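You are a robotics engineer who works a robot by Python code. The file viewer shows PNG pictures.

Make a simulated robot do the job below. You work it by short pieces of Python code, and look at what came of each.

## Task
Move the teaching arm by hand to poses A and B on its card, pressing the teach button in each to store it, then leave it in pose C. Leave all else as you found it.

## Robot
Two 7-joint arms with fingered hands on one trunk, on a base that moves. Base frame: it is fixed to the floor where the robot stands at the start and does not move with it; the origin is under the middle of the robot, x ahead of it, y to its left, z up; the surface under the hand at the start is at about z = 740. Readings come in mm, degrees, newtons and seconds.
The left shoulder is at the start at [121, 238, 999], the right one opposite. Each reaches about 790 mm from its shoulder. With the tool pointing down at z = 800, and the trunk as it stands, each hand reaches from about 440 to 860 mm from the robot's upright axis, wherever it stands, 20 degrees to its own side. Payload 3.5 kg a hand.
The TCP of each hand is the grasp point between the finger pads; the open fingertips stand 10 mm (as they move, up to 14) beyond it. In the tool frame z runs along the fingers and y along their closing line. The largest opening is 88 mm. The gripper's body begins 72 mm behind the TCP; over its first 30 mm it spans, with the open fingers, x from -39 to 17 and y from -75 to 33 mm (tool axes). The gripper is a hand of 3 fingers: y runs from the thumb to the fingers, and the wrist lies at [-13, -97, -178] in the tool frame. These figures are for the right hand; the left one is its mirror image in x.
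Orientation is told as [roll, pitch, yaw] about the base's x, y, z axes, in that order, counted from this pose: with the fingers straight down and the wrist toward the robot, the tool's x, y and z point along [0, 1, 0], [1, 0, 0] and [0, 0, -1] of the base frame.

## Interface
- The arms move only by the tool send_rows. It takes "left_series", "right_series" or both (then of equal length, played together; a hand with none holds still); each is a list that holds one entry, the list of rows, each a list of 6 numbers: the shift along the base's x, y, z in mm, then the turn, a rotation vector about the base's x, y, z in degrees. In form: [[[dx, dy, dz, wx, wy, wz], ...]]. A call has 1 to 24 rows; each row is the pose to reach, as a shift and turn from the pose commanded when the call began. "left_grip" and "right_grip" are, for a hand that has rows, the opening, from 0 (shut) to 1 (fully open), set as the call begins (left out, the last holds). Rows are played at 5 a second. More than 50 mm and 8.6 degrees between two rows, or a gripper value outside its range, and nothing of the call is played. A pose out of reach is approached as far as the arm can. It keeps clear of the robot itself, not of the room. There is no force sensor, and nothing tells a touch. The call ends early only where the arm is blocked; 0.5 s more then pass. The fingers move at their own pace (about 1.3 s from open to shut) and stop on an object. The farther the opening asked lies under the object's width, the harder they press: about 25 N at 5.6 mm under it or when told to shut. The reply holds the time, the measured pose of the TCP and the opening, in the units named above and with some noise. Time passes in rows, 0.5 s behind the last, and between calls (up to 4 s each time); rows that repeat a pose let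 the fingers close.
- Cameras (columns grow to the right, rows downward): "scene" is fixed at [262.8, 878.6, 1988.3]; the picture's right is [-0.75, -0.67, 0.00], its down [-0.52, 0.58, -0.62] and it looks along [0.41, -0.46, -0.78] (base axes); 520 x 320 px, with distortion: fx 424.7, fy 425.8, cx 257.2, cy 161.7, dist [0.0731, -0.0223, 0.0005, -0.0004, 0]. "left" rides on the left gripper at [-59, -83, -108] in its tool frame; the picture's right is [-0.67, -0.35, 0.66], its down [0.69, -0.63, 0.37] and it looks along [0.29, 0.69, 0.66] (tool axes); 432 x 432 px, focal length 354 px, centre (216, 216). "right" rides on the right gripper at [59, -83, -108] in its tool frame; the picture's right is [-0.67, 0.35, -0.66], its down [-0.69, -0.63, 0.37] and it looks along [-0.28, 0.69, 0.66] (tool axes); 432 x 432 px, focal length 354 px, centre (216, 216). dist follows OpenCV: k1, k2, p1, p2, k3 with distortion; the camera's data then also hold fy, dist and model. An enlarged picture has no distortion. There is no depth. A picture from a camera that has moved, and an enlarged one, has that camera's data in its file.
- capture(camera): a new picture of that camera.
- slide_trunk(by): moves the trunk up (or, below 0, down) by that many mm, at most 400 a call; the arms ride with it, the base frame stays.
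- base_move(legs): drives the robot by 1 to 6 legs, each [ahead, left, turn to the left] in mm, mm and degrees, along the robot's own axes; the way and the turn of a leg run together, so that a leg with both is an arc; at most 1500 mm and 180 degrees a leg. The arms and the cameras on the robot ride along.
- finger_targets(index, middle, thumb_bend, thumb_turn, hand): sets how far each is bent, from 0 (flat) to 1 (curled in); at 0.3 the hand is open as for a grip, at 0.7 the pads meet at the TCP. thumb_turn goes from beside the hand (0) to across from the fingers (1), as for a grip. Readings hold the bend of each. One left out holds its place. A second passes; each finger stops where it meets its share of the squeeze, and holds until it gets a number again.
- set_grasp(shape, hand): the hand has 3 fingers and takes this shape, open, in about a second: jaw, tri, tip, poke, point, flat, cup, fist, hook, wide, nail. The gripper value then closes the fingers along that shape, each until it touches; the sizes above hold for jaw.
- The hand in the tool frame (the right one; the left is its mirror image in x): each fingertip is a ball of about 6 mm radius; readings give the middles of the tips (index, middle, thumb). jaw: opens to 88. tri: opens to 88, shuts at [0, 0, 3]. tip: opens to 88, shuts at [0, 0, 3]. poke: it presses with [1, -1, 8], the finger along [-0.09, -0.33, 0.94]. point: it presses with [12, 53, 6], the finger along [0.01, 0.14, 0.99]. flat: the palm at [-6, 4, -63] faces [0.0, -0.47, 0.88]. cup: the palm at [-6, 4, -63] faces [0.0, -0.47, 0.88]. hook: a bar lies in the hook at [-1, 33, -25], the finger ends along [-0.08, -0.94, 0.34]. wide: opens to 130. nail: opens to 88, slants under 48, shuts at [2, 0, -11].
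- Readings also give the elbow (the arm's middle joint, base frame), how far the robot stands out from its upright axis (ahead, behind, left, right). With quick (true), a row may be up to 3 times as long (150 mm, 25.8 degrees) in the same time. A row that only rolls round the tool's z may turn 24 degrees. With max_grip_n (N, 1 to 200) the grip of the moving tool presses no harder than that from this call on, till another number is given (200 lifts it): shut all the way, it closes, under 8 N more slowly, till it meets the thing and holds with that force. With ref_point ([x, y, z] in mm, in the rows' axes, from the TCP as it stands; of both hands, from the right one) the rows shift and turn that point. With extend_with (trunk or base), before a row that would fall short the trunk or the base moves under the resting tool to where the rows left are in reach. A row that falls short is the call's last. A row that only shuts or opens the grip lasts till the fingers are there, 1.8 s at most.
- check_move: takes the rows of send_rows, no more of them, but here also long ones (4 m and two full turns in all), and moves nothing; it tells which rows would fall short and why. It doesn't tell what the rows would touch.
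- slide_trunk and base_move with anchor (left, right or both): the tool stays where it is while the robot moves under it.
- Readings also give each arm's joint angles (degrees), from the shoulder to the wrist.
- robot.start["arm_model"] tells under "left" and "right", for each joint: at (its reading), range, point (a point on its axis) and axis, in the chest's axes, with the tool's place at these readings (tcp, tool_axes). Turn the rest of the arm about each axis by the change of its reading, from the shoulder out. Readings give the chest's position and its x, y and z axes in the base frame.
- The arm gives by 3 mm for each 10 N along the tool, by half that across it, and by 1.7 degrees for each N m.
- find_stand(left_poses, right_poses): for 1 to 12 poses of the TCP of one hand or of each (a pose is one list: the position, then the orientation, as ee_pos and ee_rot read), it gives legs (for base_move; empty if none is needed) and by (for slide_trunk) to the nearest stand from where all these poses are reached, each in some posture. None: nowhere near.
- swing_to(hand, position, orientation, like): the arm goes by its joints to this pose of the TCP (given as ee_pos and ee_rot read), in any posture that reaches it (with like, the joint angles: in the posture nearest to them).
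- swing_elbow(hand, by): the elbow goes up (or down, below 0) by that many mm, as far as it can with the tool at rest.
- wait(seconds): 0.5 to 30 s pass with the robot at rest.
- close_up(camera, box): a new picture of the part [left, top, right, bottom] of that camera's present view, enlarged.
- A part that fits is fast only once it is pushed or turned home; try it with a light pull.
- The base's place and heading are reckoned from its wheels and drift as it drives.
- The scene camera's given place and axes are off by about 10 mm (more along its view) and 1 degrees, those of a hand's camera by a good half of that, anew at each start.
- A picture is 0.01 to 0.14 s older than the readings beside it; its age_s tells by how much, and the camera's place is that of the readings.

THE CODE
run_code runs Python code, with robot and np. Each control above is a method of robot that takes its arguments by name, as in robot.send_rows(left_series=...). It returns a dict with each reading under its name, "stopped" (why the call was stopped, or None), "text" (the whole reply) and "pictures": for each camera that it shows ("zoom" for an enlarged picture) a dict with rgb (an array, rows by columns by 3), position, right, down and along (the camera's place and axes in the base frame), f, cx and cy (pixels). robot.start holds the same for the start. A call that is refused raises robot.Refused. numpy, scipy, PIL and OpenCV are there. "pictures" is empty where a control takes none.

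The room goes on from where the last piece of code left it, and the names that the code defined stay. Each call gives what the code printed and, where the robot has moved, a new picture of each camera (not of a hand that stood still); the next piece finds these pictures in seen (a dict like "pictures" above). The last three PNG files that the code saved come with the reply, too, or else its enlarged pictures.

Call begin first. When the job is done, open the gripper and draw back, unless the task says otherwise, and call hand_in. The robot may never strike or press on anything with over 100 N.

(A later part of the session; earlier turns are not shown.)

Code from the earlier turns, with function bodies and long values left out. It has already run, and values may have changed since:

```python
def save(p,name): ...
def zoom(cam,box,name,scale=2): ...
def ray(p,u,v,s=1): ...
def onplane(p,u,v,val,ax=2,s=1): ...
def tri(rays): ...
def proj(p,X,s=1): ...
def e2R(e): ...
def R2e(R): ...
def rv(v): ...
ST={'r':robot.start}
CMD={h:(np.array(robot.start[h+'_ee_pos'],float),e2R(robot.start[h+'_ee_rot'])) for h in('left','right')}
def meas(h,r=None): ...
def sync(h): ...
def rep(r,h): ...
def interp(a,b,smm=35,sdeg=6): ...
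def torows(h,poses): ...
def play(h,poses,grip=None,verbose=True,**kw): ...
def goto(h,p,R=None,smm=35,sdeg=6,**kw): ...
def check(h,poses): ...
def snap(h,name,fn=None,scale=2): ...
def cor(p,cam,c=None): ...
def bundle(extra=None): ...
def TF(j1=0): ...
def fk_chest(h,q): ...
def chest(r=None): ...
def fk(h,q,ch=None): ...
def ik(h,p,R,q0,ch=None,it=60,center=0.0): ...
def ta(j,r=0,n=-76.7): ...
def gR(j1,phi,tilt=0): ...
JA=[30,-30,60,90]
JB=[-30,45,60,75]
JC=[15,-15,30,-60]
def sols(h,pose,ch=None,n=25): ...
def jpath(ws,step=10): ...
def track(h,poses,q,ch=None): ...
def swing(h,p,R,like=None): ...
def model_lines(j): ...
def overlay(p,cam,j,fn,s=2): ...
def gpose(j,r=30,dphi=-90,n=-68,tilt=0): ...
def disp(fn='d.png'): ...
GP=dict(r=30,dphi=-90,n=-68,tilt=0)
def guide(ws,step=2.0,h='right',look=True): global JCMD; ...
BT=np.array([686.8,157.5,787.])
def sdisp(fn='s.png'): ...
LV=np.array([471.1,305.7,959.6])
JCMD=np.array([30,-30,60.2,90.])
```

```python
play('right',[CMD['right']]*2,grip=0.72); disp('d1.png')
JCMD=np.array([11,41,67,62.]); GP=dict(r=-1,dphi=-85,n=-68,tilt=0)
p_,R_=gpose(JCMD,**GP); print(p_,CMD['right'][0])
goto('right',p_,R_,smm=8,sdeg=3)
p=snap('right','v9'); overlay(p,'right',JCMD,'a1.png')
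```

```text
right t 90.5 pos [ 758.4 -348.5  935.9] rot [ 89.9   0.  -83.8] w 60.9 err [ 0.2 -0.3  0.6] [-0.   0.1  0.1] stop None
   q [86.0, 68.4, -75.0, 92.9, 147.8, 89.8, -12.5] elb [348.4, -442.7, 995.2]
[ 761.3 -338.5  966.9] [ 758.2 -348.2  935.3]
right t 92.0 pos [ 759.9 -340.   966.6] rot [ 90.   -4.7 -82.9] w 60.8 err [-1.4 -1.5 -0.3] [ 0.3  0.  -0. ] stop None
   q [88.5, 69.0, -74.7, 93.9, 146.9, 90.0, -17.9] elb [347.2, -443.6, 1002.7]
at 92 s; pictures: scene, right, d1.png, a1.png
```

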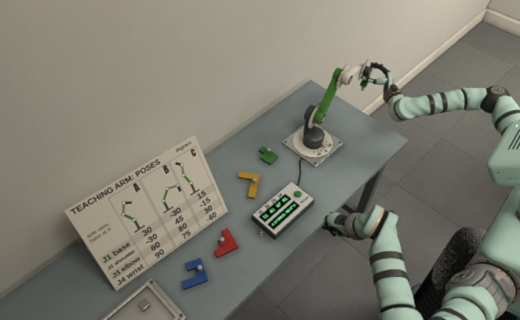

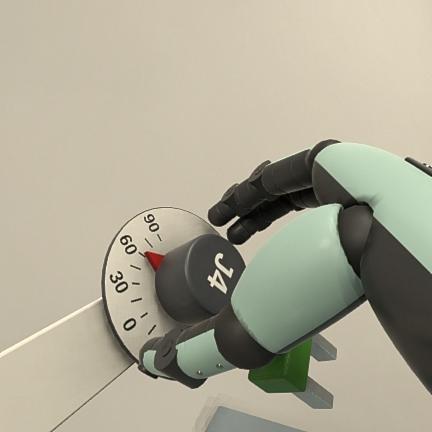

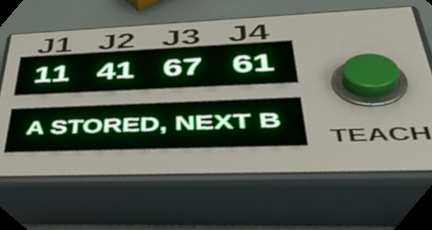

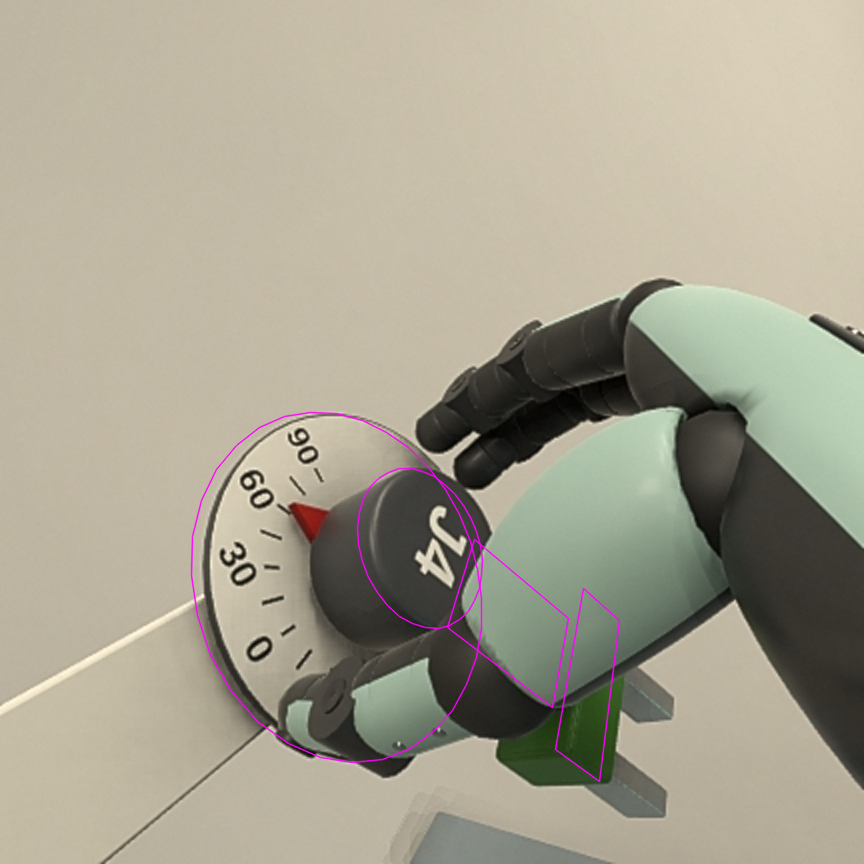

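```python
play('right',[CMD['right']]*2,grip=0.0); print(ST['r']['right_fingertips']); disp('d1.png')
guide([[11,45.5,59,75.5]],step=1.5)
```

```text
right t 93.9 pos [ 759.9 -339.8  966.8] rot [ 90.   -4.7 -82.9] w 29.4 err [-1.4 -1.3 -0.1] [ 0.3  0.  -0. ] stop None
   q [88.5, 69.0, -74.7, 93.9, 146.9, 90.0, -17.9] elb [347.2, -443.6, 1002.7]
[[4.7, 20.1, 2.9], [-9.6, 20.6, 3.1], [-0.6, -21.4, 2.3]]
right t 96.0 pos [ 763.  -345.9  967.2] rot [ 89.9   4.7 -82.7] w 23.8 err [0.2 4.3 0.7] [-0.3  0.1  0.2] stop None
   q [88.7, 70.4, -72.4, 93.9, 155.4, 86.6, -13.1] elb [342.5, -448.6, 1010.2]
   tips [[5.7, 16.6, 2.1], [-9.7, 17.9, 2.8], [-0.4, -22.8, 1.9]]
at 96 s; pictures: scene, right, d1.png, d.png
```

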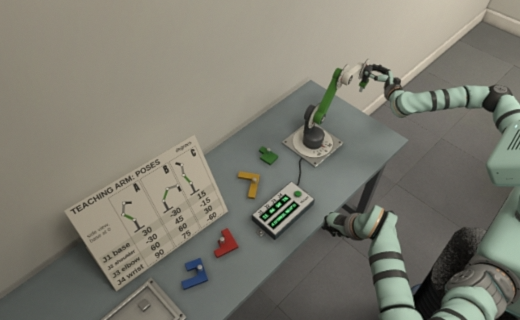

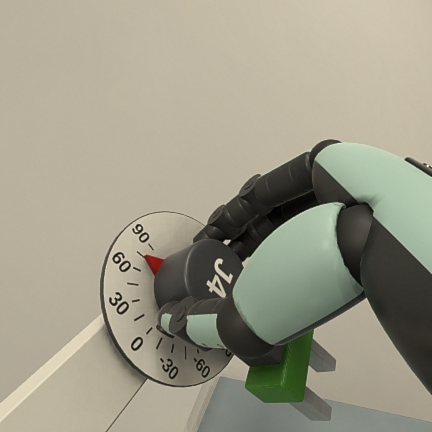

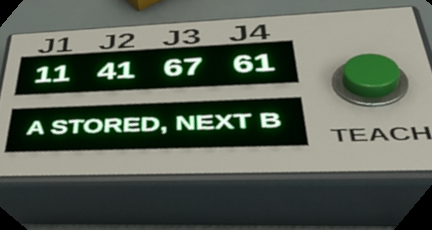

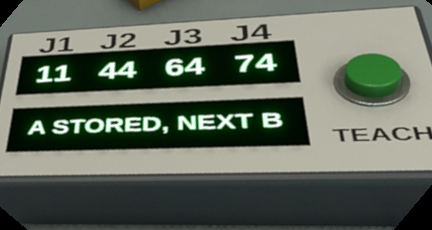

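```python
guide([[11,46.8,62,72]],step=1.2); disp('d1.png')
guide([[11,46.8,57.5,75]],step=1.2)
```

```text
right t 97.7 pos [ 762.4 -351.   954.1] rot [ 89.9   5.4 -82.7] w 23.8 err [-0.3 -1.3  0.3] [-0.4  0.   0.2] stop None
   q [87.2, 69.7, -72.3, 93.3, 154.5, 86.1, -11.4] elb [347.9, -446.3, 1005.3]
   tips [[4.3, 18.1, 2.6], [-9.7, 17.9, 2.8], [2.4, -21.8, 1.8]]
right t 98.8 pos [ 763.2 -351.9  963.7] rot [ 89.8   4.3 -82.7] w 24.0 err [ 0.1  0.9 -0.6] [-0.   0.2  0.2] stop None
   q [87.8, 70.5, -72.0, 93.6, 154.8, 85.9, -12.9] elb [342.5, -447.6, 1004.1]
   tips [[3.2, 17.8, 3.2], [-9.2, 18.2, 3.4], [0.4, -21.4, 2.5]]
at 99 s; pictures: scene, right, d1.png, d.png
```

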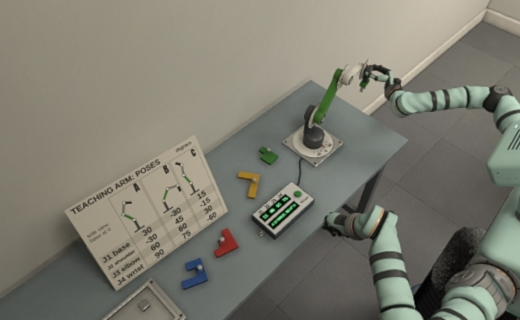

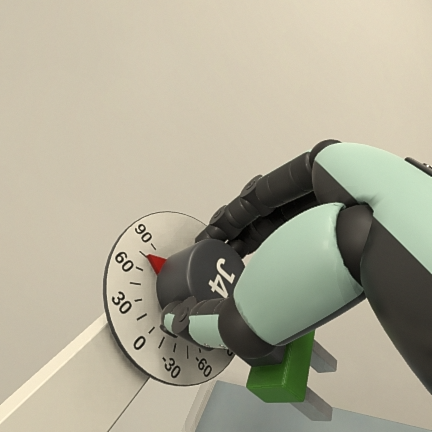

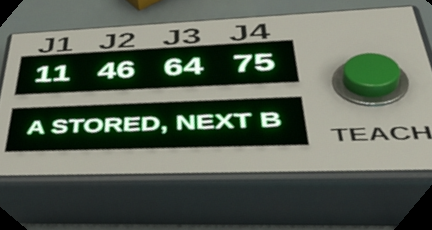

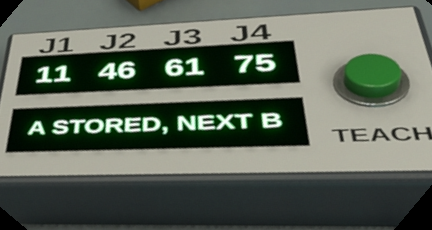

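```python
poses=[gpose(j,**GP) for j in jpath([JCMD,[-31,45.6,57.5,75]],4)]
t=check('right',poses); print(t)
guide([[-12,45.6,57.8,75]],step=2.0)
```

```text
every row is in reach
right fingertips at the last pose, as now bent (base frame): [[592.0, -277.0, 973.0], [592.0, -277.0, 960.0], [615.0, -244.0, 971.0]]
right t 102.6 pos [ 663.7 -316.1  968.8] rot [  89.8    3.6 -105.8] w 25.0 err [-1.7  0.2 -0.1] [0.2 0.1 0.1] stop None
   q [106.6, 64.6, -93.3, 108.2, 130.4, 154.7, -40.9] elb [374.5, -409.4, 1057.8]
   tips [[6.3, 18.2, 3.1], [-8.1, 21.1, 2.6], [-0.1, -20.8, 0.9]]
at 103 s; pictures: scene, right, d.png
```

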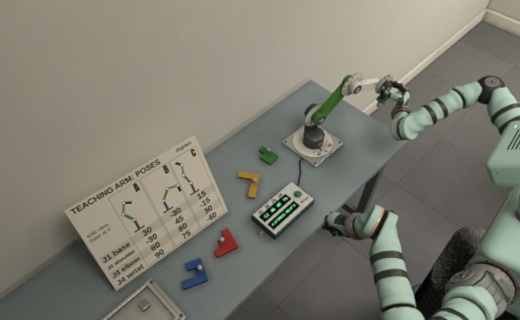

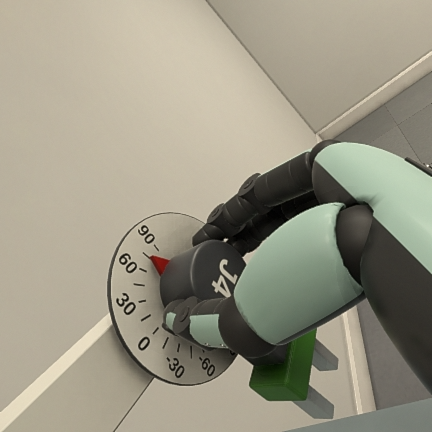

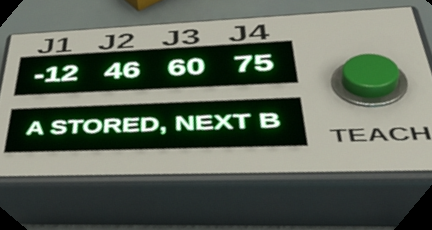

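```python
def nullscan(h,pose,q,sgn,n=14,st=0.12):
    q=np.array(q,float); prev=None
    for k in range(n):
        pp,RR,pts,axs=fk(h,q); J=np.vstack([np.cross(axs,pp-pts).T/300,axs.T]); v=np.linalg.svd(J)[2][-1]
        if prev is None:
            dz=fk(h,q+v)[2][3][2]-pts[3][2]; v=v*np.sign(dz)*sgn
        elif v@prev<0: v=-v
        prev=v
        q,e,m,pts=ik(h,*pose,q+np.degrees(v*st)); print(q,round(e,1),pts[3])
q=ST['r']['right_joint angles']
nullscan('right',CMD['right'],q,-1,st=0.18)
print(check('right',[gpose(j,**GP) for j in jpath([JCMD,[-31,45.2,57.8,75]],2)]))
```

```text
[101.5  63.8 -87.1 106.6 125.5 155.3 -45.6] 0.0 [ 375.7 -410.1 1036.7]
[ 97.3  63.5 -81.5 106.5 120.3 157.1 -50.7] 0.0 [ 374.4 -413.6 1021.6]
[ 92.9  62.9 -75.6 106.5 115.3 158.3 -55.7] 0.0 [ 372.8 -416.  1005.4]
[ 88.3  61.7 -69.3 106.4 110.6 158.7 -60.4] 0.0 [ 370.8 -417.4  987.6]
[ 83.6  60.1 -62.8 106.2 106.3 158.1 -64.6] 0.0 [ 368.5 -417.2  968. ]
[ 78.8  57.8 -55.9 106.1 102.7 156.1 -68. ] 0.0 [ 365.8 -415.   946.4]
[ 74.2  54.8 -49.  105.9  99.8 152.8 -70.6] 0.0 [ 362.5 -410.3  923.4]
[ 69.9  51.2 -42.3 105.7  97.6 148.4 -72.5] 0.0 [ 358.8 -402.5  899.7]
[ 66.2  47.  -35.9 105.5  95.9 143.2 -73.9] 0.0 [ 354.6 -391.7  876.1]
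[ 63.   42.3 -29.9 105.3  94.5 137.3 -74.8] 0.0 [ 350.1 -377.6  853.5]
[ 60.4  37.2 -24.3 105.1  93.3 131.  -75.4] 0.0 [ 345.3 -360.6  832.5]
[ 58.3  31.9 -19.  105.   92.2 124.4 -75.8] 0.0 [ 340.2 -340.8  813.7]
[ 56.8  26.4 -13.9 104.9  91.2 117.5 -76. ] 0.0 [ 335.1 -318.5  797.6]
[ 55.7  20.7  -9.  104.8  90.3 110.6 -76.1] 0.0 [ 329.9 -294.2  784.4]
every row is in reach
right fingertips at the last pose, as now bent (base frame): [[593.0, -277.0, 976.0], [592.0, -279.0, 961.0], [615.0, -244.0, 972.0]]
at 103 s; pictures: scene
```

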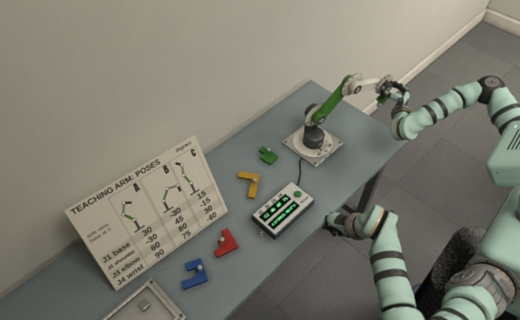

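```python
play('right',[CMD['right']]*2,grip=0.72)
r=robot.swing_elbow(hand='right',by=-240); rep(r,'right')
print(check('right',[gpose(j,**GP) for j in jpath([JCMD,[-31,45.2,57.8,75]],2)]))
disp()
```

```text
right t 104.2 pos [ 664.5 -314.2  967.7] rot [  89.8    3.6 -105.7] w 63.7 err [-0.9  2.1 -1.2] [0.2 0.1 0.2] stop None
   q [106.5, 64.6, -93.2, 108.2, 130.5, 154.6, -40.8] elb [374.5, -409.4, 1057.8]
right t 106.0 pos [ 664.6 -314.5  967.8] rot [  89.8    3.4 -105.7] w 63.7 err [-0.8  1.8 -1.1] [0.1 0.2 0.2] stop None
   q [58.7, 34.2, -20.8, 106.4, 92.1, 127.9, -77.0] elb [342.4, -350.5, 821.5]
every row is in reach
right fingertips at the last pose, as now bent (base frame): [[582.0, -294.0, 975.0], [583.0, -293.0, 959.0], [625.0, -231.0, 973.0]]
at 106 s; pictures: scene, right, d.png
```

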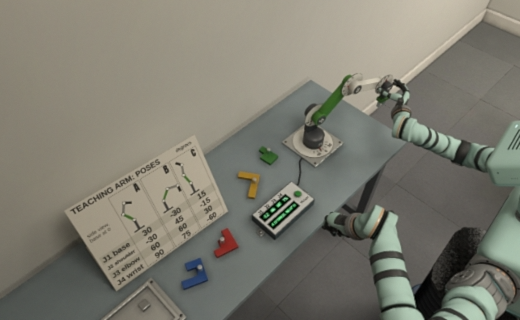

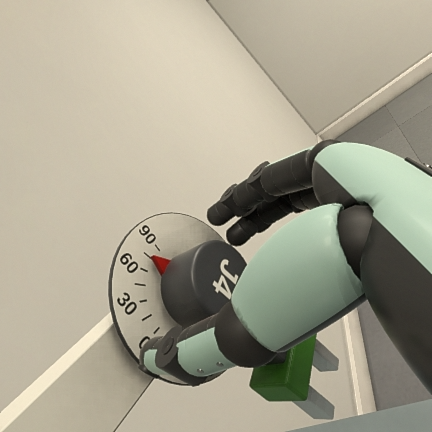

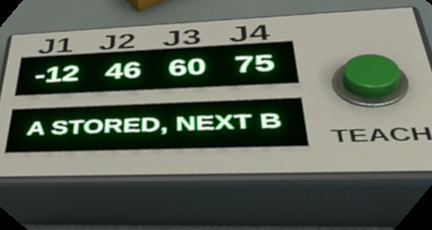

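```python
JCMD=np.array([-12,45.8,60,75.])
goto('right',*gpose(JCMD,**GP),smm=4)
play('right',[CMD['right']]*2,grip=0.0); disp('d1.png')
guide([[-30,45.3,60,75]],step=1.5)
```

```text
right t 107.3 pos [ 665.4 -314.7  963. ] rot [  89.7    5.7 -105.7] w 63.7 err [-0.3  0.6  0.2] [-0.   0.3  0.2] stop None
   q [58.5, 33.6, -20.5, 106.1, 92.6, 128.4, -75.2] elb [341.1, -348.8, 820.8]
right t 109.7 pos [ 665.3 -315.1  962.7] rot [  89.7    5.8 -105.8] w 26.1 err [-0.4  0.2 -0.1] [0.1 0.3 0.1] stop None
   q [58.4, 33.6, -20.5, 106.1, 92.5, 128.4, -75.3] elb [341.1, -348.8, 820.8]
right t 112.5 pos [ 603.7 -262.3  965.4] rot [  89.7    5.2 -123.8] w 23.6 err [-0.5  0.3  0.4] [0.1 0.3 0.1] stop None
   q [58.9, 6.8, -13.5, 102.4, 48.9, 136.6, -93.9] elb [332.2, -217.9, 781.2]
   tips [[6.9, 20.1, 3.1], [-9.3, 19.0, 2.9], [1.2, -20.6, 2.2]]
at 112 s; pictures: scene, right, d1.png, d.png
```

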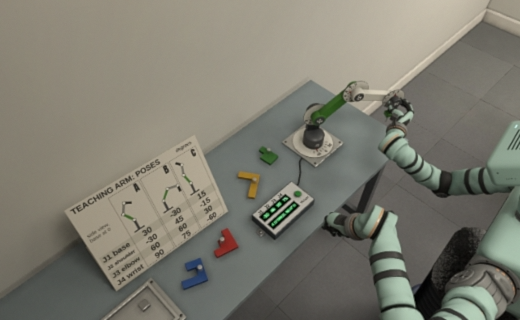

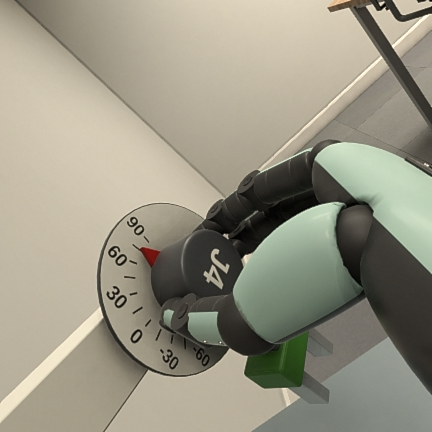

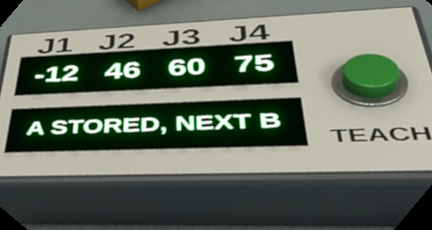

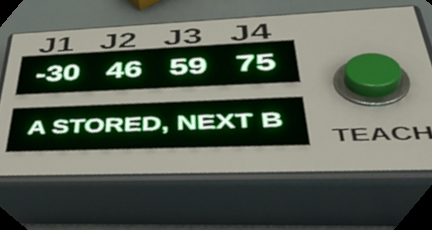

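```python
guide([[-30,43.8,62.5,74.5]],step=0.8)
```

```text
right t 113.5 pos [ 604.9 -260.8  965.7] rot [  89.9    5.9 -124. ] w 23.7 err [-1.3 -1.3  0.1] [ 0.1  0.  -0.1] stop None
   q [59.3, 6.4, -13.4, 101.7, 48.4, 136.9, -93.3] elb [334.3, -214.9, 782.9]
   tips [[6.4, 20.6, 3.3], [-9.3, 19.8, 3.1], [1.0, -20.1, 1.7]]
at 114 s; pictures: scene, d.png
```

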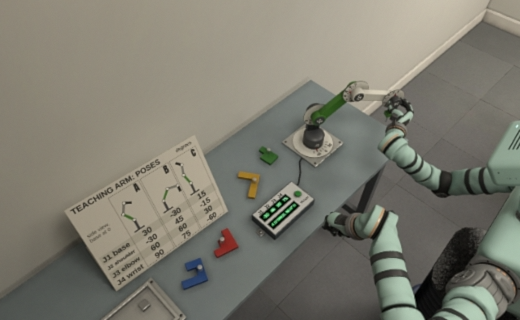

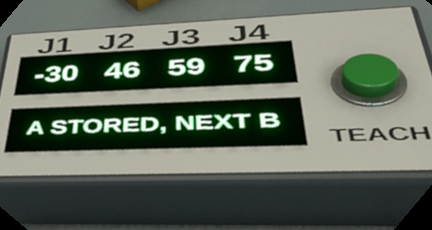

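```python
guide([[-30,42.6,64.3,74]],step=0.8)
```

```text
right t 114.4 pos [ 605.4 -260.1  967.1] rot [  89.9    5.8 -124.1] w 24.2 err [-2.4 -2.9  0.6] [-0.   0.1 -0.2] stop None
   q [59.8, 6.2, -13.3, 101.0, 48.3, 136.8, -93.2] elb [333.0, -212.2, 783.2]
   tips [[4.5, 21.2, 3.5], [-10.3, 20.3, 4.4], [1.5, -19.1, 2.1]]
at 115 s; pictures: scene, d.png
```

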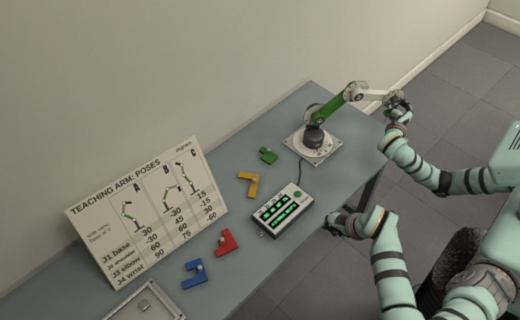

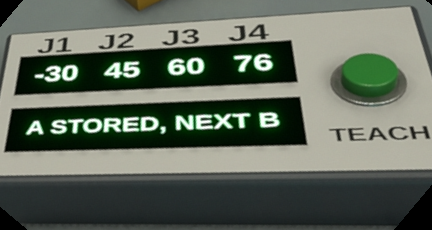

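```python
guide([[-30,44.6,60.8,73.8]],step=1.0); disp('d1.png')
play('right',[CMD['right']]*2,grip=0.72); disp()
```

```text
right t 115.6 pos [ 605.9 -260.2  966.8] rot [  89.9    4.3 -124.1] w 23.3 err [0.9 1.1 0.7] [ 0.1  0.  -0.2] stop None
   q [59.1, 6.7, -13.6, 101.7, 48.5, 136.0, -93.9] elb [332.7, -215.3, 783.7]
   tips [[4.2, 20.7, 4.0], [-10.1, 18.7, 3.1], [1.5, -20.6, 2.6]]
right t 117.4 pos [ 606.5 -260.4  966.8] rot [  90.1    4.3 -123.9] w 63.3 err [1.5 0.9 0.7] [ 0.  -0.1 -0. ] stop None
   q [59.2, 6.8, -13.6, 101.8, 48.6, 136.0, -93.8] elb [334.2, -218.3, 784.8]
at 117 s; pictures: scene, right, d1.png, d.png
```

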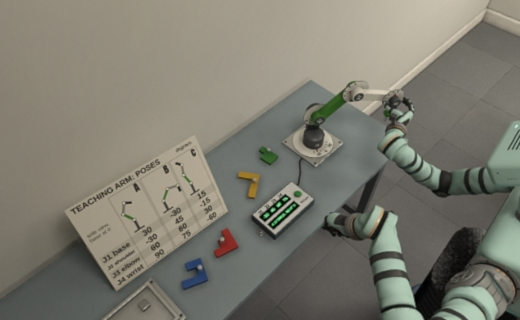

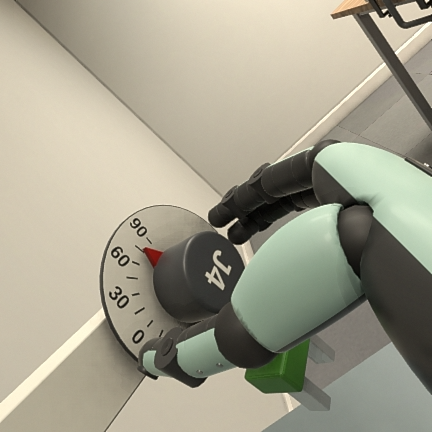

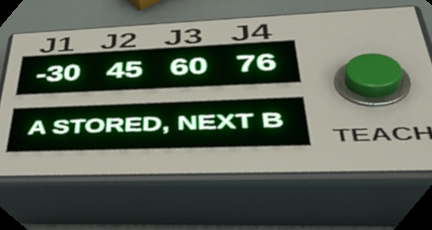

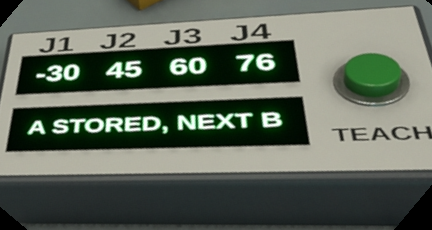

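```python
play('right',[CMD['right']]*2,grip=0.0); disp('d1.png')
guide([[-30,44.6,60.8,71.6]],step=0.8); disp('d2.png')
```

```text
right t 119.5 pos [ 606.5 -260.6  966.9] rot [  90.1    4.3 -123.9] w 29.0 err [1.5 0.7 0.8] [ 0.  -0.1 -0. ] stop None
   q [59.2, 6.8, -13.6, 101.7, 48.7, 136.0, -93.8] elb [334.2, -218.3, 784.8]
right t 120.8 pos [ 606.1 -260.   966.3] rot [  89.9    2.  -124. ] w 25.9 err [1.1 1.3 0.2] [ 0.1  0.1 -0.1] stop None
   q [58.7, 6.9, -14.0, 101.6, 48.5, 135.0, -94.7] elb [330.9, -220.3, 781.0]
   tips [[5.3, 20.6, 3.3], [-8.8, 20.8, 2.5], [1.6, -19.4, 1.7]]
at 121 s; pictures: scene, right, d1.png, d.png, d2.png
```

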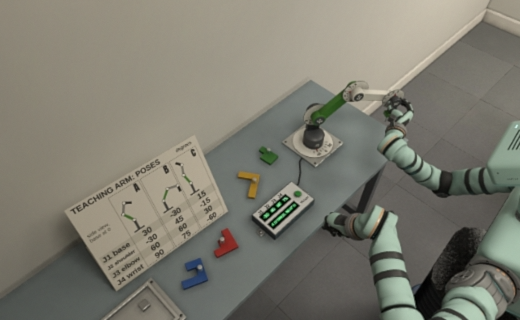

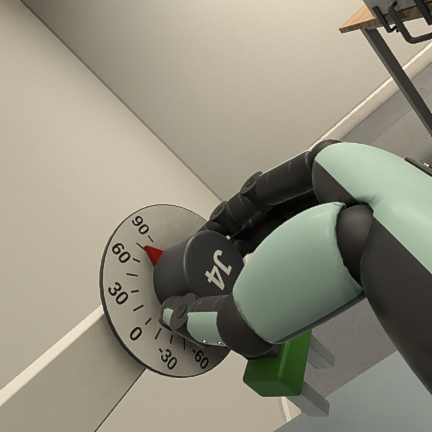

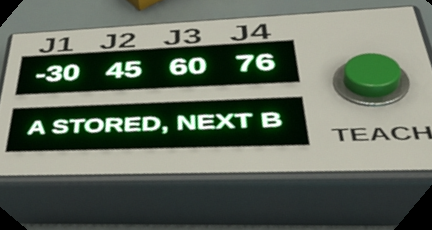

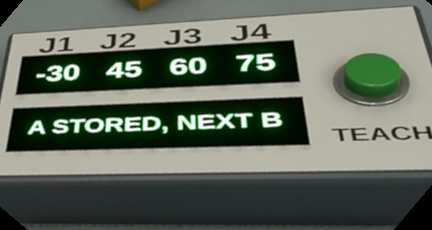

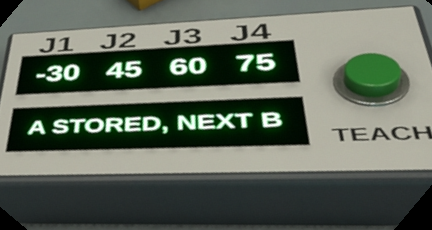

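```python
play('right',[CMD['right']]*2,grip=0.72)
p_,R_=CMD['right']; goto('right',p_-R_[:,2]*30,R_,smm=10); disp('d1.png')
goto('left',[610,200,900.],[0,0,0],verbose=False)
goto('left',BT+[0,0,40],[0,0,0],smm=25)
goto('left',BT+[0,-0.5,14],[0,0,0],smm=8)
sdisp()
```

```text
right t 122.6 pos [ 606.4 -260.8  966.6] rot [  89.9    2.  -124. ] w 63.5 err [1.4 0.5 0.5] [ 0.1  0.1 -0.1] stop None
   q [58.7, 7.1, -14.0, 101.8, 48.8, 134.9, -94.8] elb [331.2, -218.6, 779.4]
right t 123.8 pos [ 579.5 -245.   967.7] rot [  89.9    2.  -124. ] w 63.2 err [-0.6 -0.4  1.6] [ 0.1  0.1 -0.1] stop None
   q [56.2, 3.1, -15.4, 106.2, 43.1, 135.2, -98.2] elb [318.2, -202.5, 768.8]
left t 126.9 pos [685.  156.5 826.7] rot [0.  0.  0.1] w 0.0 err [-1.8 -1.  -0.3] [-0.   0.   0.1] stop None
   q [80.8, 47.5, -43.4, 89.7, 75.7, -99.3, 80.4] elb [389.6, 373.0, 933.8]
left t 128.7 pos [684.1 158.  801.3] rot [ 0.  -0.1  0.2] w 0.0 err [-2.7  1.   0.3] [ 0.  -0.1  0.2] stop None
   q [78.2, 46.7, -44.1, 89.2, 72.0, -95.9, 79.4] elb [389.3, 372.4, 923.3]
at 129 s; pictures: scene, right, left, d1.png, s.png
```

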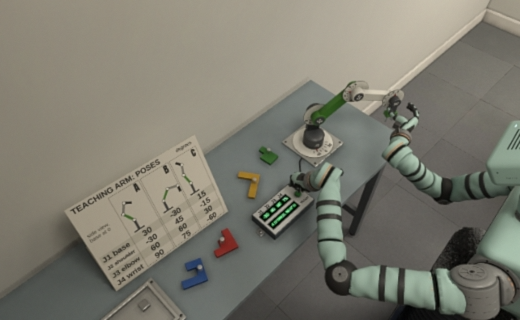

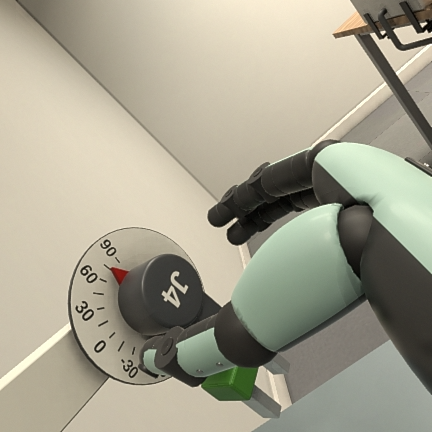

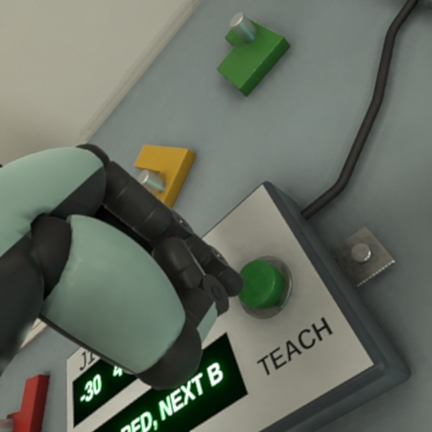

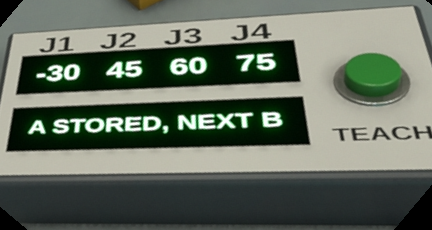

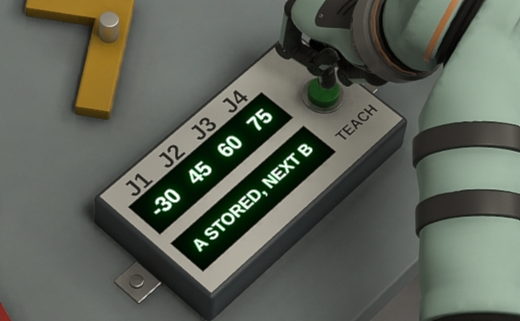

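```python
goto('left',BT+[1,-0.7,-4.5],smm=3); sdisp('s1.png')
goto('left',BT+[0,0,50],smm=20); sdisp('s2.png')
```

```text
left t 130.5 pos [684.6 156.9 789.3] rot [-0.1 -0.4  0.2] w 0.0 err [-3.2  0.1  6.8] [-0.1 -0.4  0.2] stop None
   q [77.1, 45.9, -44.5, 88.3, 69.8, -93.8, 78.6] elb [384.1, 371.8, 916.8]
left t 131.6 pos [685.4 156.9 836.2] rot [ 0.  -0.1  0.1] w 0.0 err [-1.4 -0.6 -0.8] [ 0.  -0.1  0.1] stop None
   q [81.7, 47.4, -42.8, 89.4, 76.7, -100.5, 80.5] elb [392.6, 368.4, 940.6]
at 132 s; pictures: scene, left, s1.png, s2.png
```

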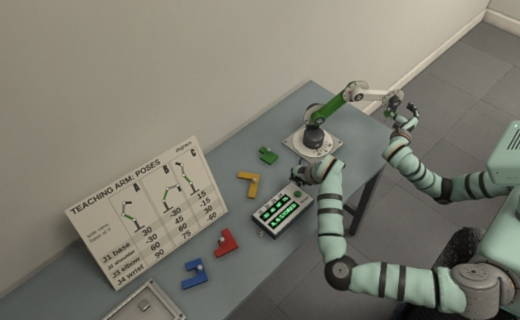

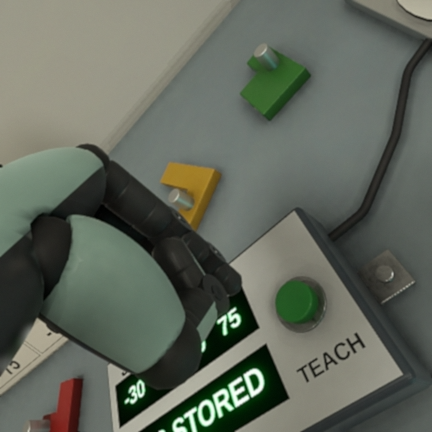

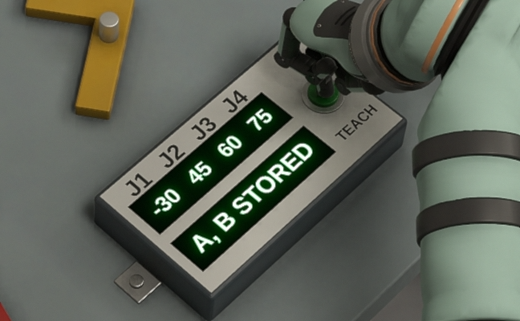

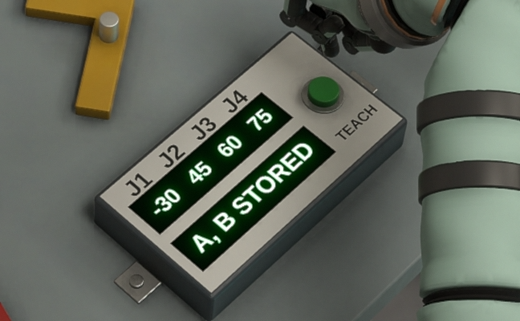

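```python
goto('left',[610,200,900.],[0,0,0],verbose=False); goto('left',LV,[0,0,0])
disp()
GP=dict(r=-1,dphi=-88,n=-68,tilt=0)
W=[JB,[15,45,60,75],[15,-15,60,75],[15,-15,60,0]]
poses=[gpose(j,**GP) for j in jpath(W,10)]
print(len(poses),check('right',poses))
m,s,d,qs,es=track('right',poses,ST['r']['right_joint angles'])
for j,q in zip(jpath(W,10),qs): print(j,q)
print(m,s,d)
```

```text
left t 135.3 pos [469.1 306.  962.4] rot [ 0.  -0.1  0.1] w 0.0 err [-2.   0.3  2.8] [ 0.  -0.1  0.1] stop None
   q [51.7, 113.9, -10.9, 131.4, 114.0, -79.2, 76.3] elb [157.0, 511.4, 1121.9]
20 every row is in reach
right fingertips at the last pose, as now bent (base frame): [[742.0, -134.0, 1165.0], [743.0, -143.0, 1175.0], [751.0, -188.0, 1114.0]]
[-30.  45.  60.  75.] [ 56.8  -2.7  -5.4 100.4  51.8 117.1 -83.5]
[-21.  45.  60.  75.] [ 55.    3.7  -3.5 103.8  70.2 106.8 -79.4]
[-12.  45.  60.  75.] [ 54.1  10.8  -1.3 104.   88.5  97.3 -75.2]
[-3. 45. 60. 75.] [ 54.3  17.1   1.2 101.  106.2  86.1 -70.6]
[ 6. 45. 60. 75.] [ 55.7  21.3   4.4  95.  122.5  72.3 -67.5]
[15. 45. 60. 75.] [ 58.7  24.9   6.6  85.9 138.3  57.9 -66.8]
[15. 35. 60. 75.] [ 61.   26.3   4.1  87.9 135.1  57.9 -72. ]
[15. 25. 60. 75.] [ 63.4  28.2   0.2  89.7 132.2  58.2 -76.5]
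[15. 15. 60. 75.] [ 66.1  30.3  -4.5  91.2 129.5  58.6 -80.6]
[15.  5. 60. 75.] [ 69.1  32.2 -10.   92.4 127.   59.1 -84.6]
[15. -5. 60. 75.] [ 72.2  33.8 -16.   93.3 124.7  59.4 -88.4]
[ 15. -15.  60.  75.] [ 75.7  35.2 -22.6  93.7 122.7  59.7 -92.3]
[ 15.  -15.   60.   65.6] [ 76.5  41.5 -27.9  93.8 123.3  55.7 -90.4]
[ 15.  -15.   60.   56.2] [ 78.4  48.  -34.2  93.7 123.   52.1 -87.6]
[ 15.  -15.   60.   46.9] [ 81.2  54.  -40.8  93.4 121.7  48.5 -84.3]
[ 15.  -15.   60.   37.5] [ 84.5  59.1 -47.2  92.8 119.5  44.4 -81.1]
[ 15.  -15.   60.   28.1] [ 87.9  63.  -52.8  92.1 116.2  39.7 -77.9]
[ 15.  -15.   60.   18.8] [ 90.7  65.9 -56.7  91.1 111.9  34.1 -74.7]
[ 15.  -15.   60.    9.4] [ 92.6  67.8 -58.6  89.9 106.2  27.5 -70.9]
[ 15. -15.  60.   0.] [ 93.1  68.7 -57.7  88.6  97.4  19.5 -65. ]
20.250802606298436 0.10398260544305041 18.469932700829155
at 135 s; pictures: scene, left, d.png
```

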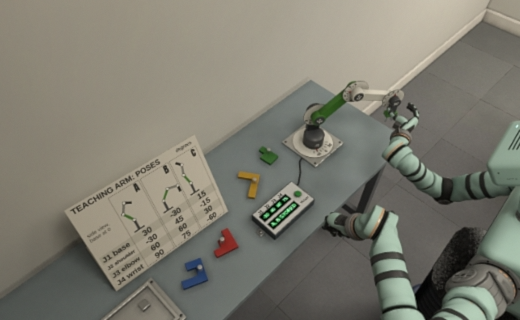

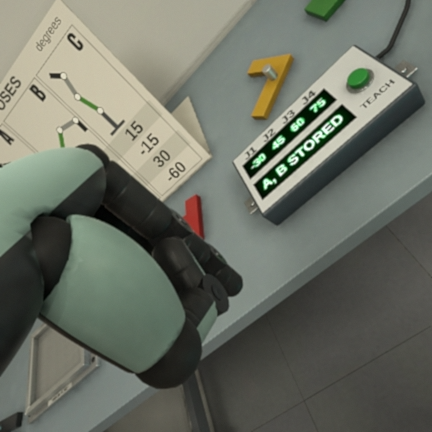

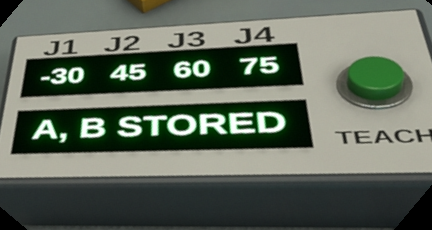

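```python
JCMD=np.array(JB,float)
goto('right',*gpose(JCMD,**GP),smm=8)
play('right',[CMD['right']]*2,grip=0.0); disp('d1.png')
guide([[15.5,45,60,75]],step=2.0)
```

```text
right t 136.4 pos [ 603.2 -261.3  967.3] rot [  89.9    2.  -124.1] w 63.2 err [-1.2  0.9  1. ] [ 0.1  0.1 -0.2] stop None
   q [58.6, 7.4, -14.4, 101.8, 48.4, 135.6, -95.1] elb [332.2, -220.6, 780.2]
right t 138.5 pos [ 603.1 -261.6  967. ] rot [  89.9    2.  -124. ] w 26.1 err [-1.3  0.6  0.7] [ 0.1  0.1 -0.1] stop None
   q [58.5, 7.5, -14.4, 101.9, 48.6, 135.6, -95.1] elb [332.6, -223.2, 782.0]
right t 143.4 pos [ 783.1 -352.5  966.7] rot [ 90.3   2.1 -78.4] w 23.7 err [ 0.4 -1.5  0.4] [ 0.2 -0.3 -0. ] stop None
   q [60.4, 46.2, -17.3, 87.3, 143.5, 68.2, -45.1] elb [339.8, -400.5, 864.8]
   tips [[5.7, 18.0, 3.0], [-8.8, 17.5, 2.3], [1.3, -21.3, 1.5]]
at 143 s; pictures: scene, right, d1.png, d.png
```

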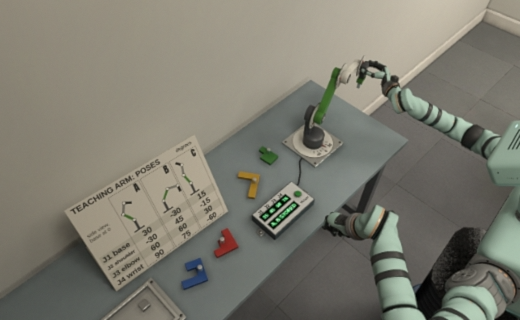

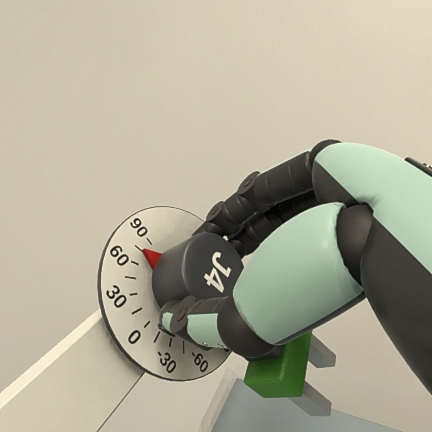

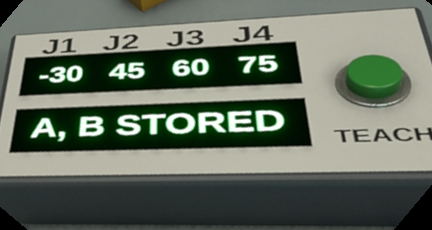

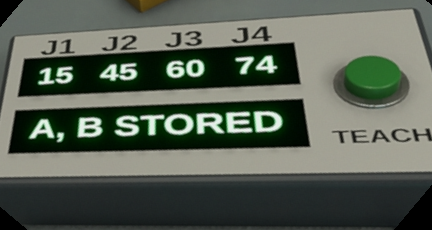

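```python
guide([[15.5,15,60,75]],step=1.6); disp('d1.png')
guide([[15.8,-15,60,75]],step=1.6)
```

```text
right t 147.7 pos [ 768.7 -283.2 1080.6] rot [ 89.9 -28.2 -78.6] w 24.0 err [ 0.5 -3.   0.6] [-0.2  0.  -0.2] stop None
   q [71.6, 50.1, -26.8, 92.6, 133.4, 71.8, -64.0] elb [367.3, -400.0, 911.0]
   tips [[2.8, 20.4, 2.6], [-9.4, 18.4, 3.2], [0.2, -21.0, 2.0]]
right t 151.9 pos [ 744.6 -164.8 1144.1] rot [ 90.4 -57.7 -78.7] w 23.9 err [ 0.  -1.3  1.7] [ 0.3 -0.1 -0.3] stop None
   q [82.2, 47.2, -37.7, 95.4, 124.7, 70.1, -82.7] elb [394.5, -370.0, 945.7]
   tips [[4.9, 20.6, 2.9], [-9.4, 18.4, 3.2], [0.2, -21.0, 2.0]]
at 152 s; pictures: scene, right, d1.png, d.png
```

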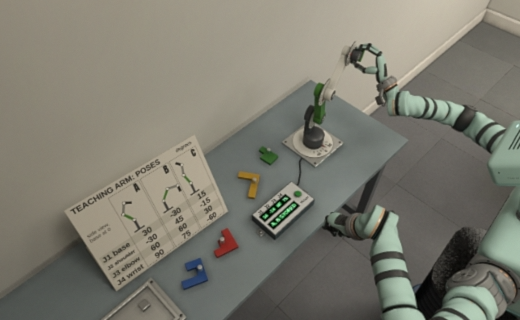

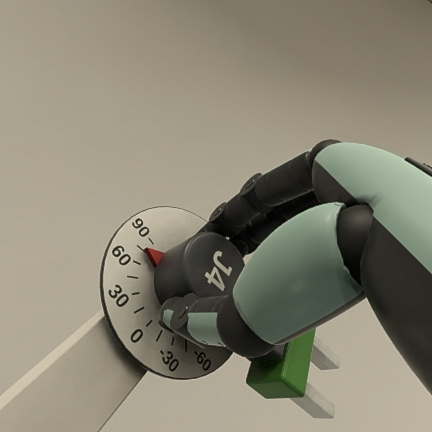

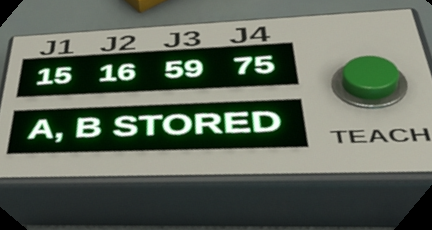

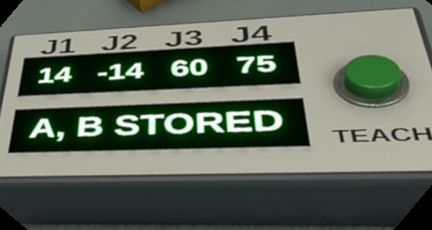

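```python
guide([[15.8,-15.3,60,45]],step=2.5); disp('d1.png')
guide([[15.8,-15.3,60,8]],step=2.5)
j=[15,-15,60,8]
pre=[gpose(j,r=0,dphi=d,n=-110) for d in range(-88,81,14)]
post=[gpose(jj,r=1,dphi=80,n=-68) for jj in jpath([j,[15,-15,60,-60],JC],14)]
print(len(pre+post),check('right',pre+post))
```

```text
right t 154.8 pos [ 742.9 -162.7 1143. ] rot [ 96.2 -88.1 -84.4] w 24.0 err [-1.4 -0.6  0.8] [ 0.2 -0.2 -0.1] stop None
   q [82.9, 56.6, -43.8, 94.3, 121.4, 48.5, -82.4] elb [376.7, -405.1, 968.3]
   tips [[4.9, 20.6, 2.9], [-8.9, 20.3, 3.7], [-0.4, -21.7, 1.7]]
right t 158.5 pos [ 743.8 -162.7 1142.1] rot [-89.9 -54.9 101.8] w 23.3 err [-0.5 -0.4  0.5] [ 0.2  0.1 -0. ] stop None
   q [86.2, 65.0, -47.1, 89.9, 106.5, 18.9, -73.3] elb [357.2, -436.2, 1001.3]
   tips [[4.9, 18.6, 3.0], [-9.8, 19.2, 3.4], [1.6, -21.2, 0.8]]
22 every row is in reach
right fingertips at the last pose, as now bent (base frame): [[736.0, -107.0, 1197.0], [739.0, -118.0, 1189.0], [731.0, -87.0, 1163.0]]
at 158 s; pictures: scene, right, d1.png, d.png
```

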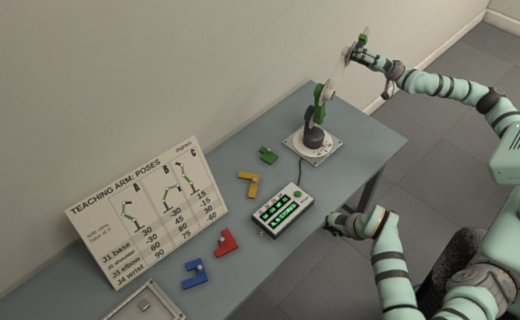

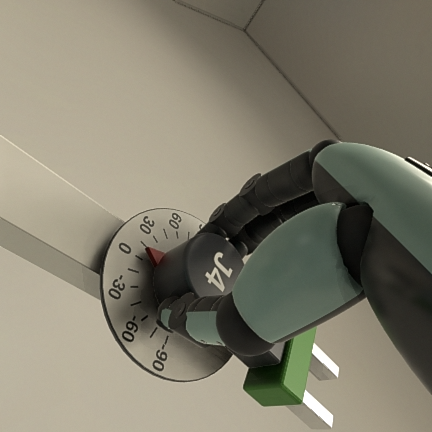

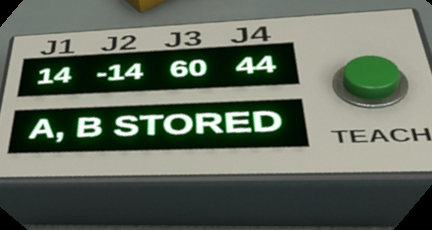

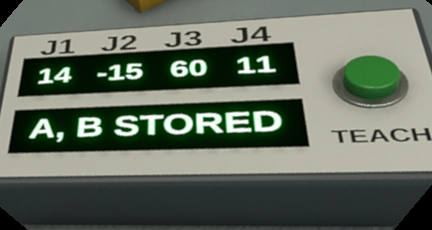

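```python
play('right',[CMD['right']]*2,grip=0.72)
JCMD=np.array([14.3,-15,60,11.])
goto('right',*gpose(JCMD,r=0,dphi=-91,n=-120),smm=12)
play('right',[gpose(JCMD,r=0,dphi=d,n=-120) for d in np.linspace(-85,82,24)])
GP=dict(r=1,dphi=82,n=-68,tilt=0)
goto('right',*gpose(JCMD,r=1,dphi=82,n=-95),smm=10)
p=snap('right','v10'); overlay(p,'right',JCMD,'a1.png'); disp()
```

```text
right t 160.6 pos [ 744.3 -161.5 1141.4] rot [-89.8 -54.7 101.9] w 64.3 err [ 0.   0.8 -0.2] [-0.   0.1  0.2] stop None
   q [86.3, 65.0, -47.3, 90.2, 106.9, 19.1, -73.8] elb [357.2, -436.2, 1001.3]
right t 162.1 pos [ 692.8 -171.3 1142.5] rot [-90.4 -55.1 100.7] w 64.3 err [1.  1.  0.6] [ 0.1 -0.2 -0. ] stop None
   q [86.4, 75.8, -52.3, 105.5, 120.9, 30.4, -88.5] elb [325.0, -467.7, 1026.9]
right t 168.0 pos [ 691.8 -173.1 1141.8] rot [ 89.9  48.  -79.5] w 64.3 err [ 0.  -0.8 -0.1] [-0.   0.1  0.2] stop None
   q [92.6, 28.1, -11.3, 97.7, 122.9, 147.0, -74.0] elb [429.6, -269.9, 968.3]
right t 169.1 pos [ 716.6 -169.  1141.3] rot [ 89.9  48.  -79.5] w 64.3 err [ 0.1 -0.4 -1.2] [-0.   0.1  0.2] stop None
   q [93.6, 23.8, -8.0, 91.4, 125.1, 137.3, -70.6] elb [432.2, -249.1, 965.0]
at 169 s; pictures: scene, right, a1.png, d.png
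```

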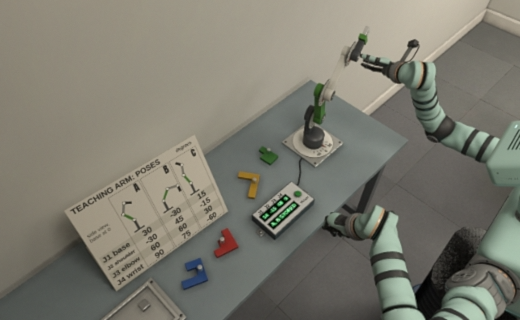

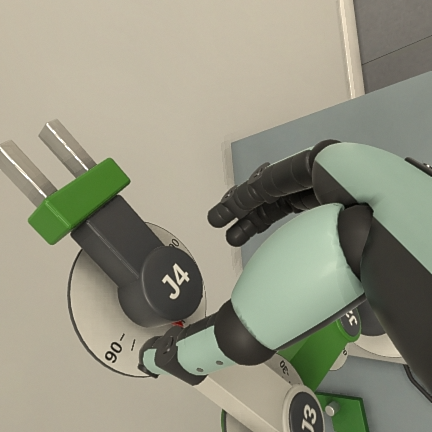

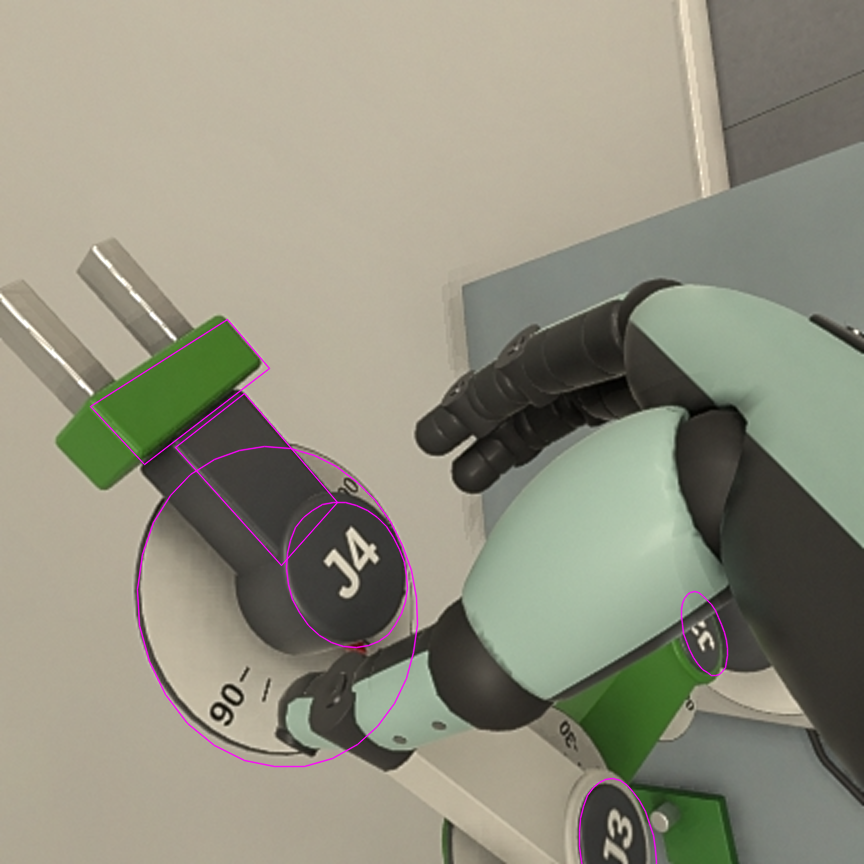

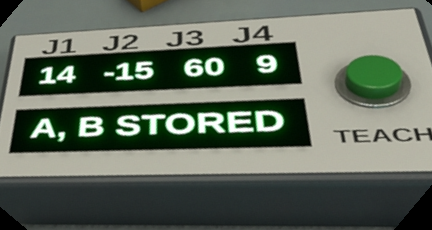

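```python
JCMD=np.array([14.3,-15,60,9.]); GP=dict(r=1,dphi=84,n=-68,tilt=0)
goto('right',*gpose(JCMD,**GP),smm=8)
play('right',[CMD['right']]*2,grip=0.0); print(ST['r']['right_fingertips']); disp('d1.png')
guide([[16,-15,60,-60]],step=2.5)
```

```text
right t 170.3 pos [ 742.5 -164.8 1142.2] rot [ 89.9  48.  -79.5] w 64.3 err [-0.6 -1.1 -0.3] [-0.   0.1  0.2] stop None
   q [95.4, 20.3, -5.3, 83.9, 127.5, 127.7, -66.5] elb [428.6, -232.3, 968.7]
right t 173.0 pos [ 742.7 -163.5 1142.8] rot [ 89.8  48.1 -79.7] w 22.9 err [-0.4  0.2  0.3] [0.1 0.1 0. ] stop None
   q [95.5, 20.3, -5.3, 83.8, 127.5, 127.7, -66.5] elb [428.6, -232.3, 968.7]
[[6.0, 20.6, 4.8], [-9.5, 18.4, 2.8], [0.1, -19.9, 1.7]]
right t 179.6 pos [ 744.6 -165.5 1142.4] rot [ 89.7 -20.8 -77.9] w 22.6 err [-0.3 -1.2 -0.5] [ 0.1  0.3 -0.1] stop None
   q [84.0, 33.2, -25.6, 93.6, 125.1, 92.4, -82.4] elb [414.5, -301.9, 926.6]
   tips [[4.7, 19.7, 4.4], [-9.1, 16.9, 3.4], [1.8, -20.8, 2.0]]
at 180 s; pictures: scene, right, d1.png, d.png
```

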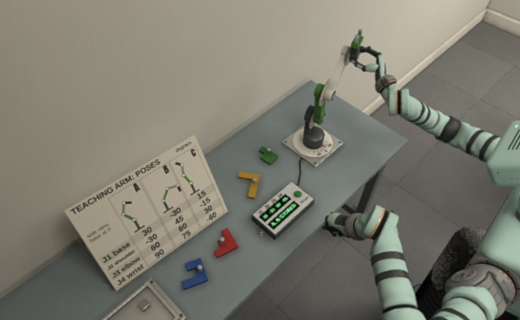

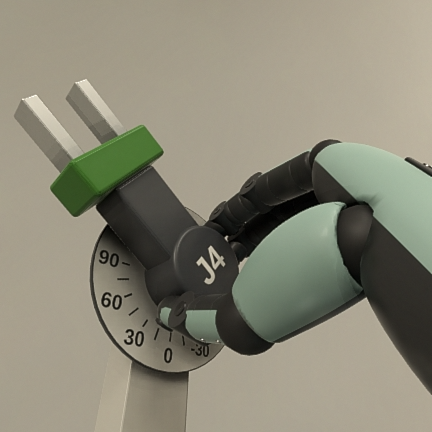

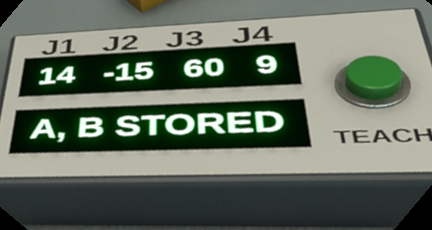

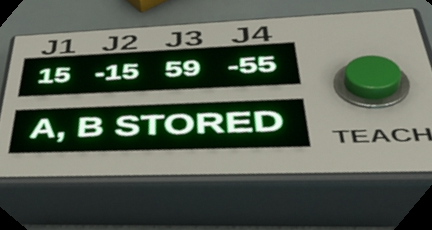

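```python
guide([[16.5,-15,45,-63]],step=1.5); disp('d1.png')
guide([[16.5,-15,30,-63]],step=1.5)
```

```text
right t 182.5 pos [ 739.4 -137.2 1164.8] rot [ 90.1 -39.  -77.7] w 22.5 err [ 0.2 -1.  -0.2] [ 0.  -0.1 -0.2] stop None
   q [86.4, 36.4, -31.6, 94.0, 124.5, 84.5, -87.4] elb [414.3, -312.3, 941.5]
   tips [[4.7, 19.7, 4.4], [-9.3, 17.3, 2.7], [-0.5, -21.2, 1.7]]
right t 184.8 pos [ 732.7 -104.4 1177.9] rot [ 90.2 -54.  -77.8] w 22.4 err [ 1.  -1.3 -0.9] [ 0.  -0.1 -0.2] stop None
   q [88.9, 37.4, -36.1, 93.7, 123.8, 78.0, -92.7] elb [420.7, -315.6, 956.7]
   tips [[6.4, 20.1, 4.4], [-8.5, 17.4, 2.5], [0.6, -21.0, 2.0]]
at 185 s; pictures: scene, right, d1.png, d.png
```

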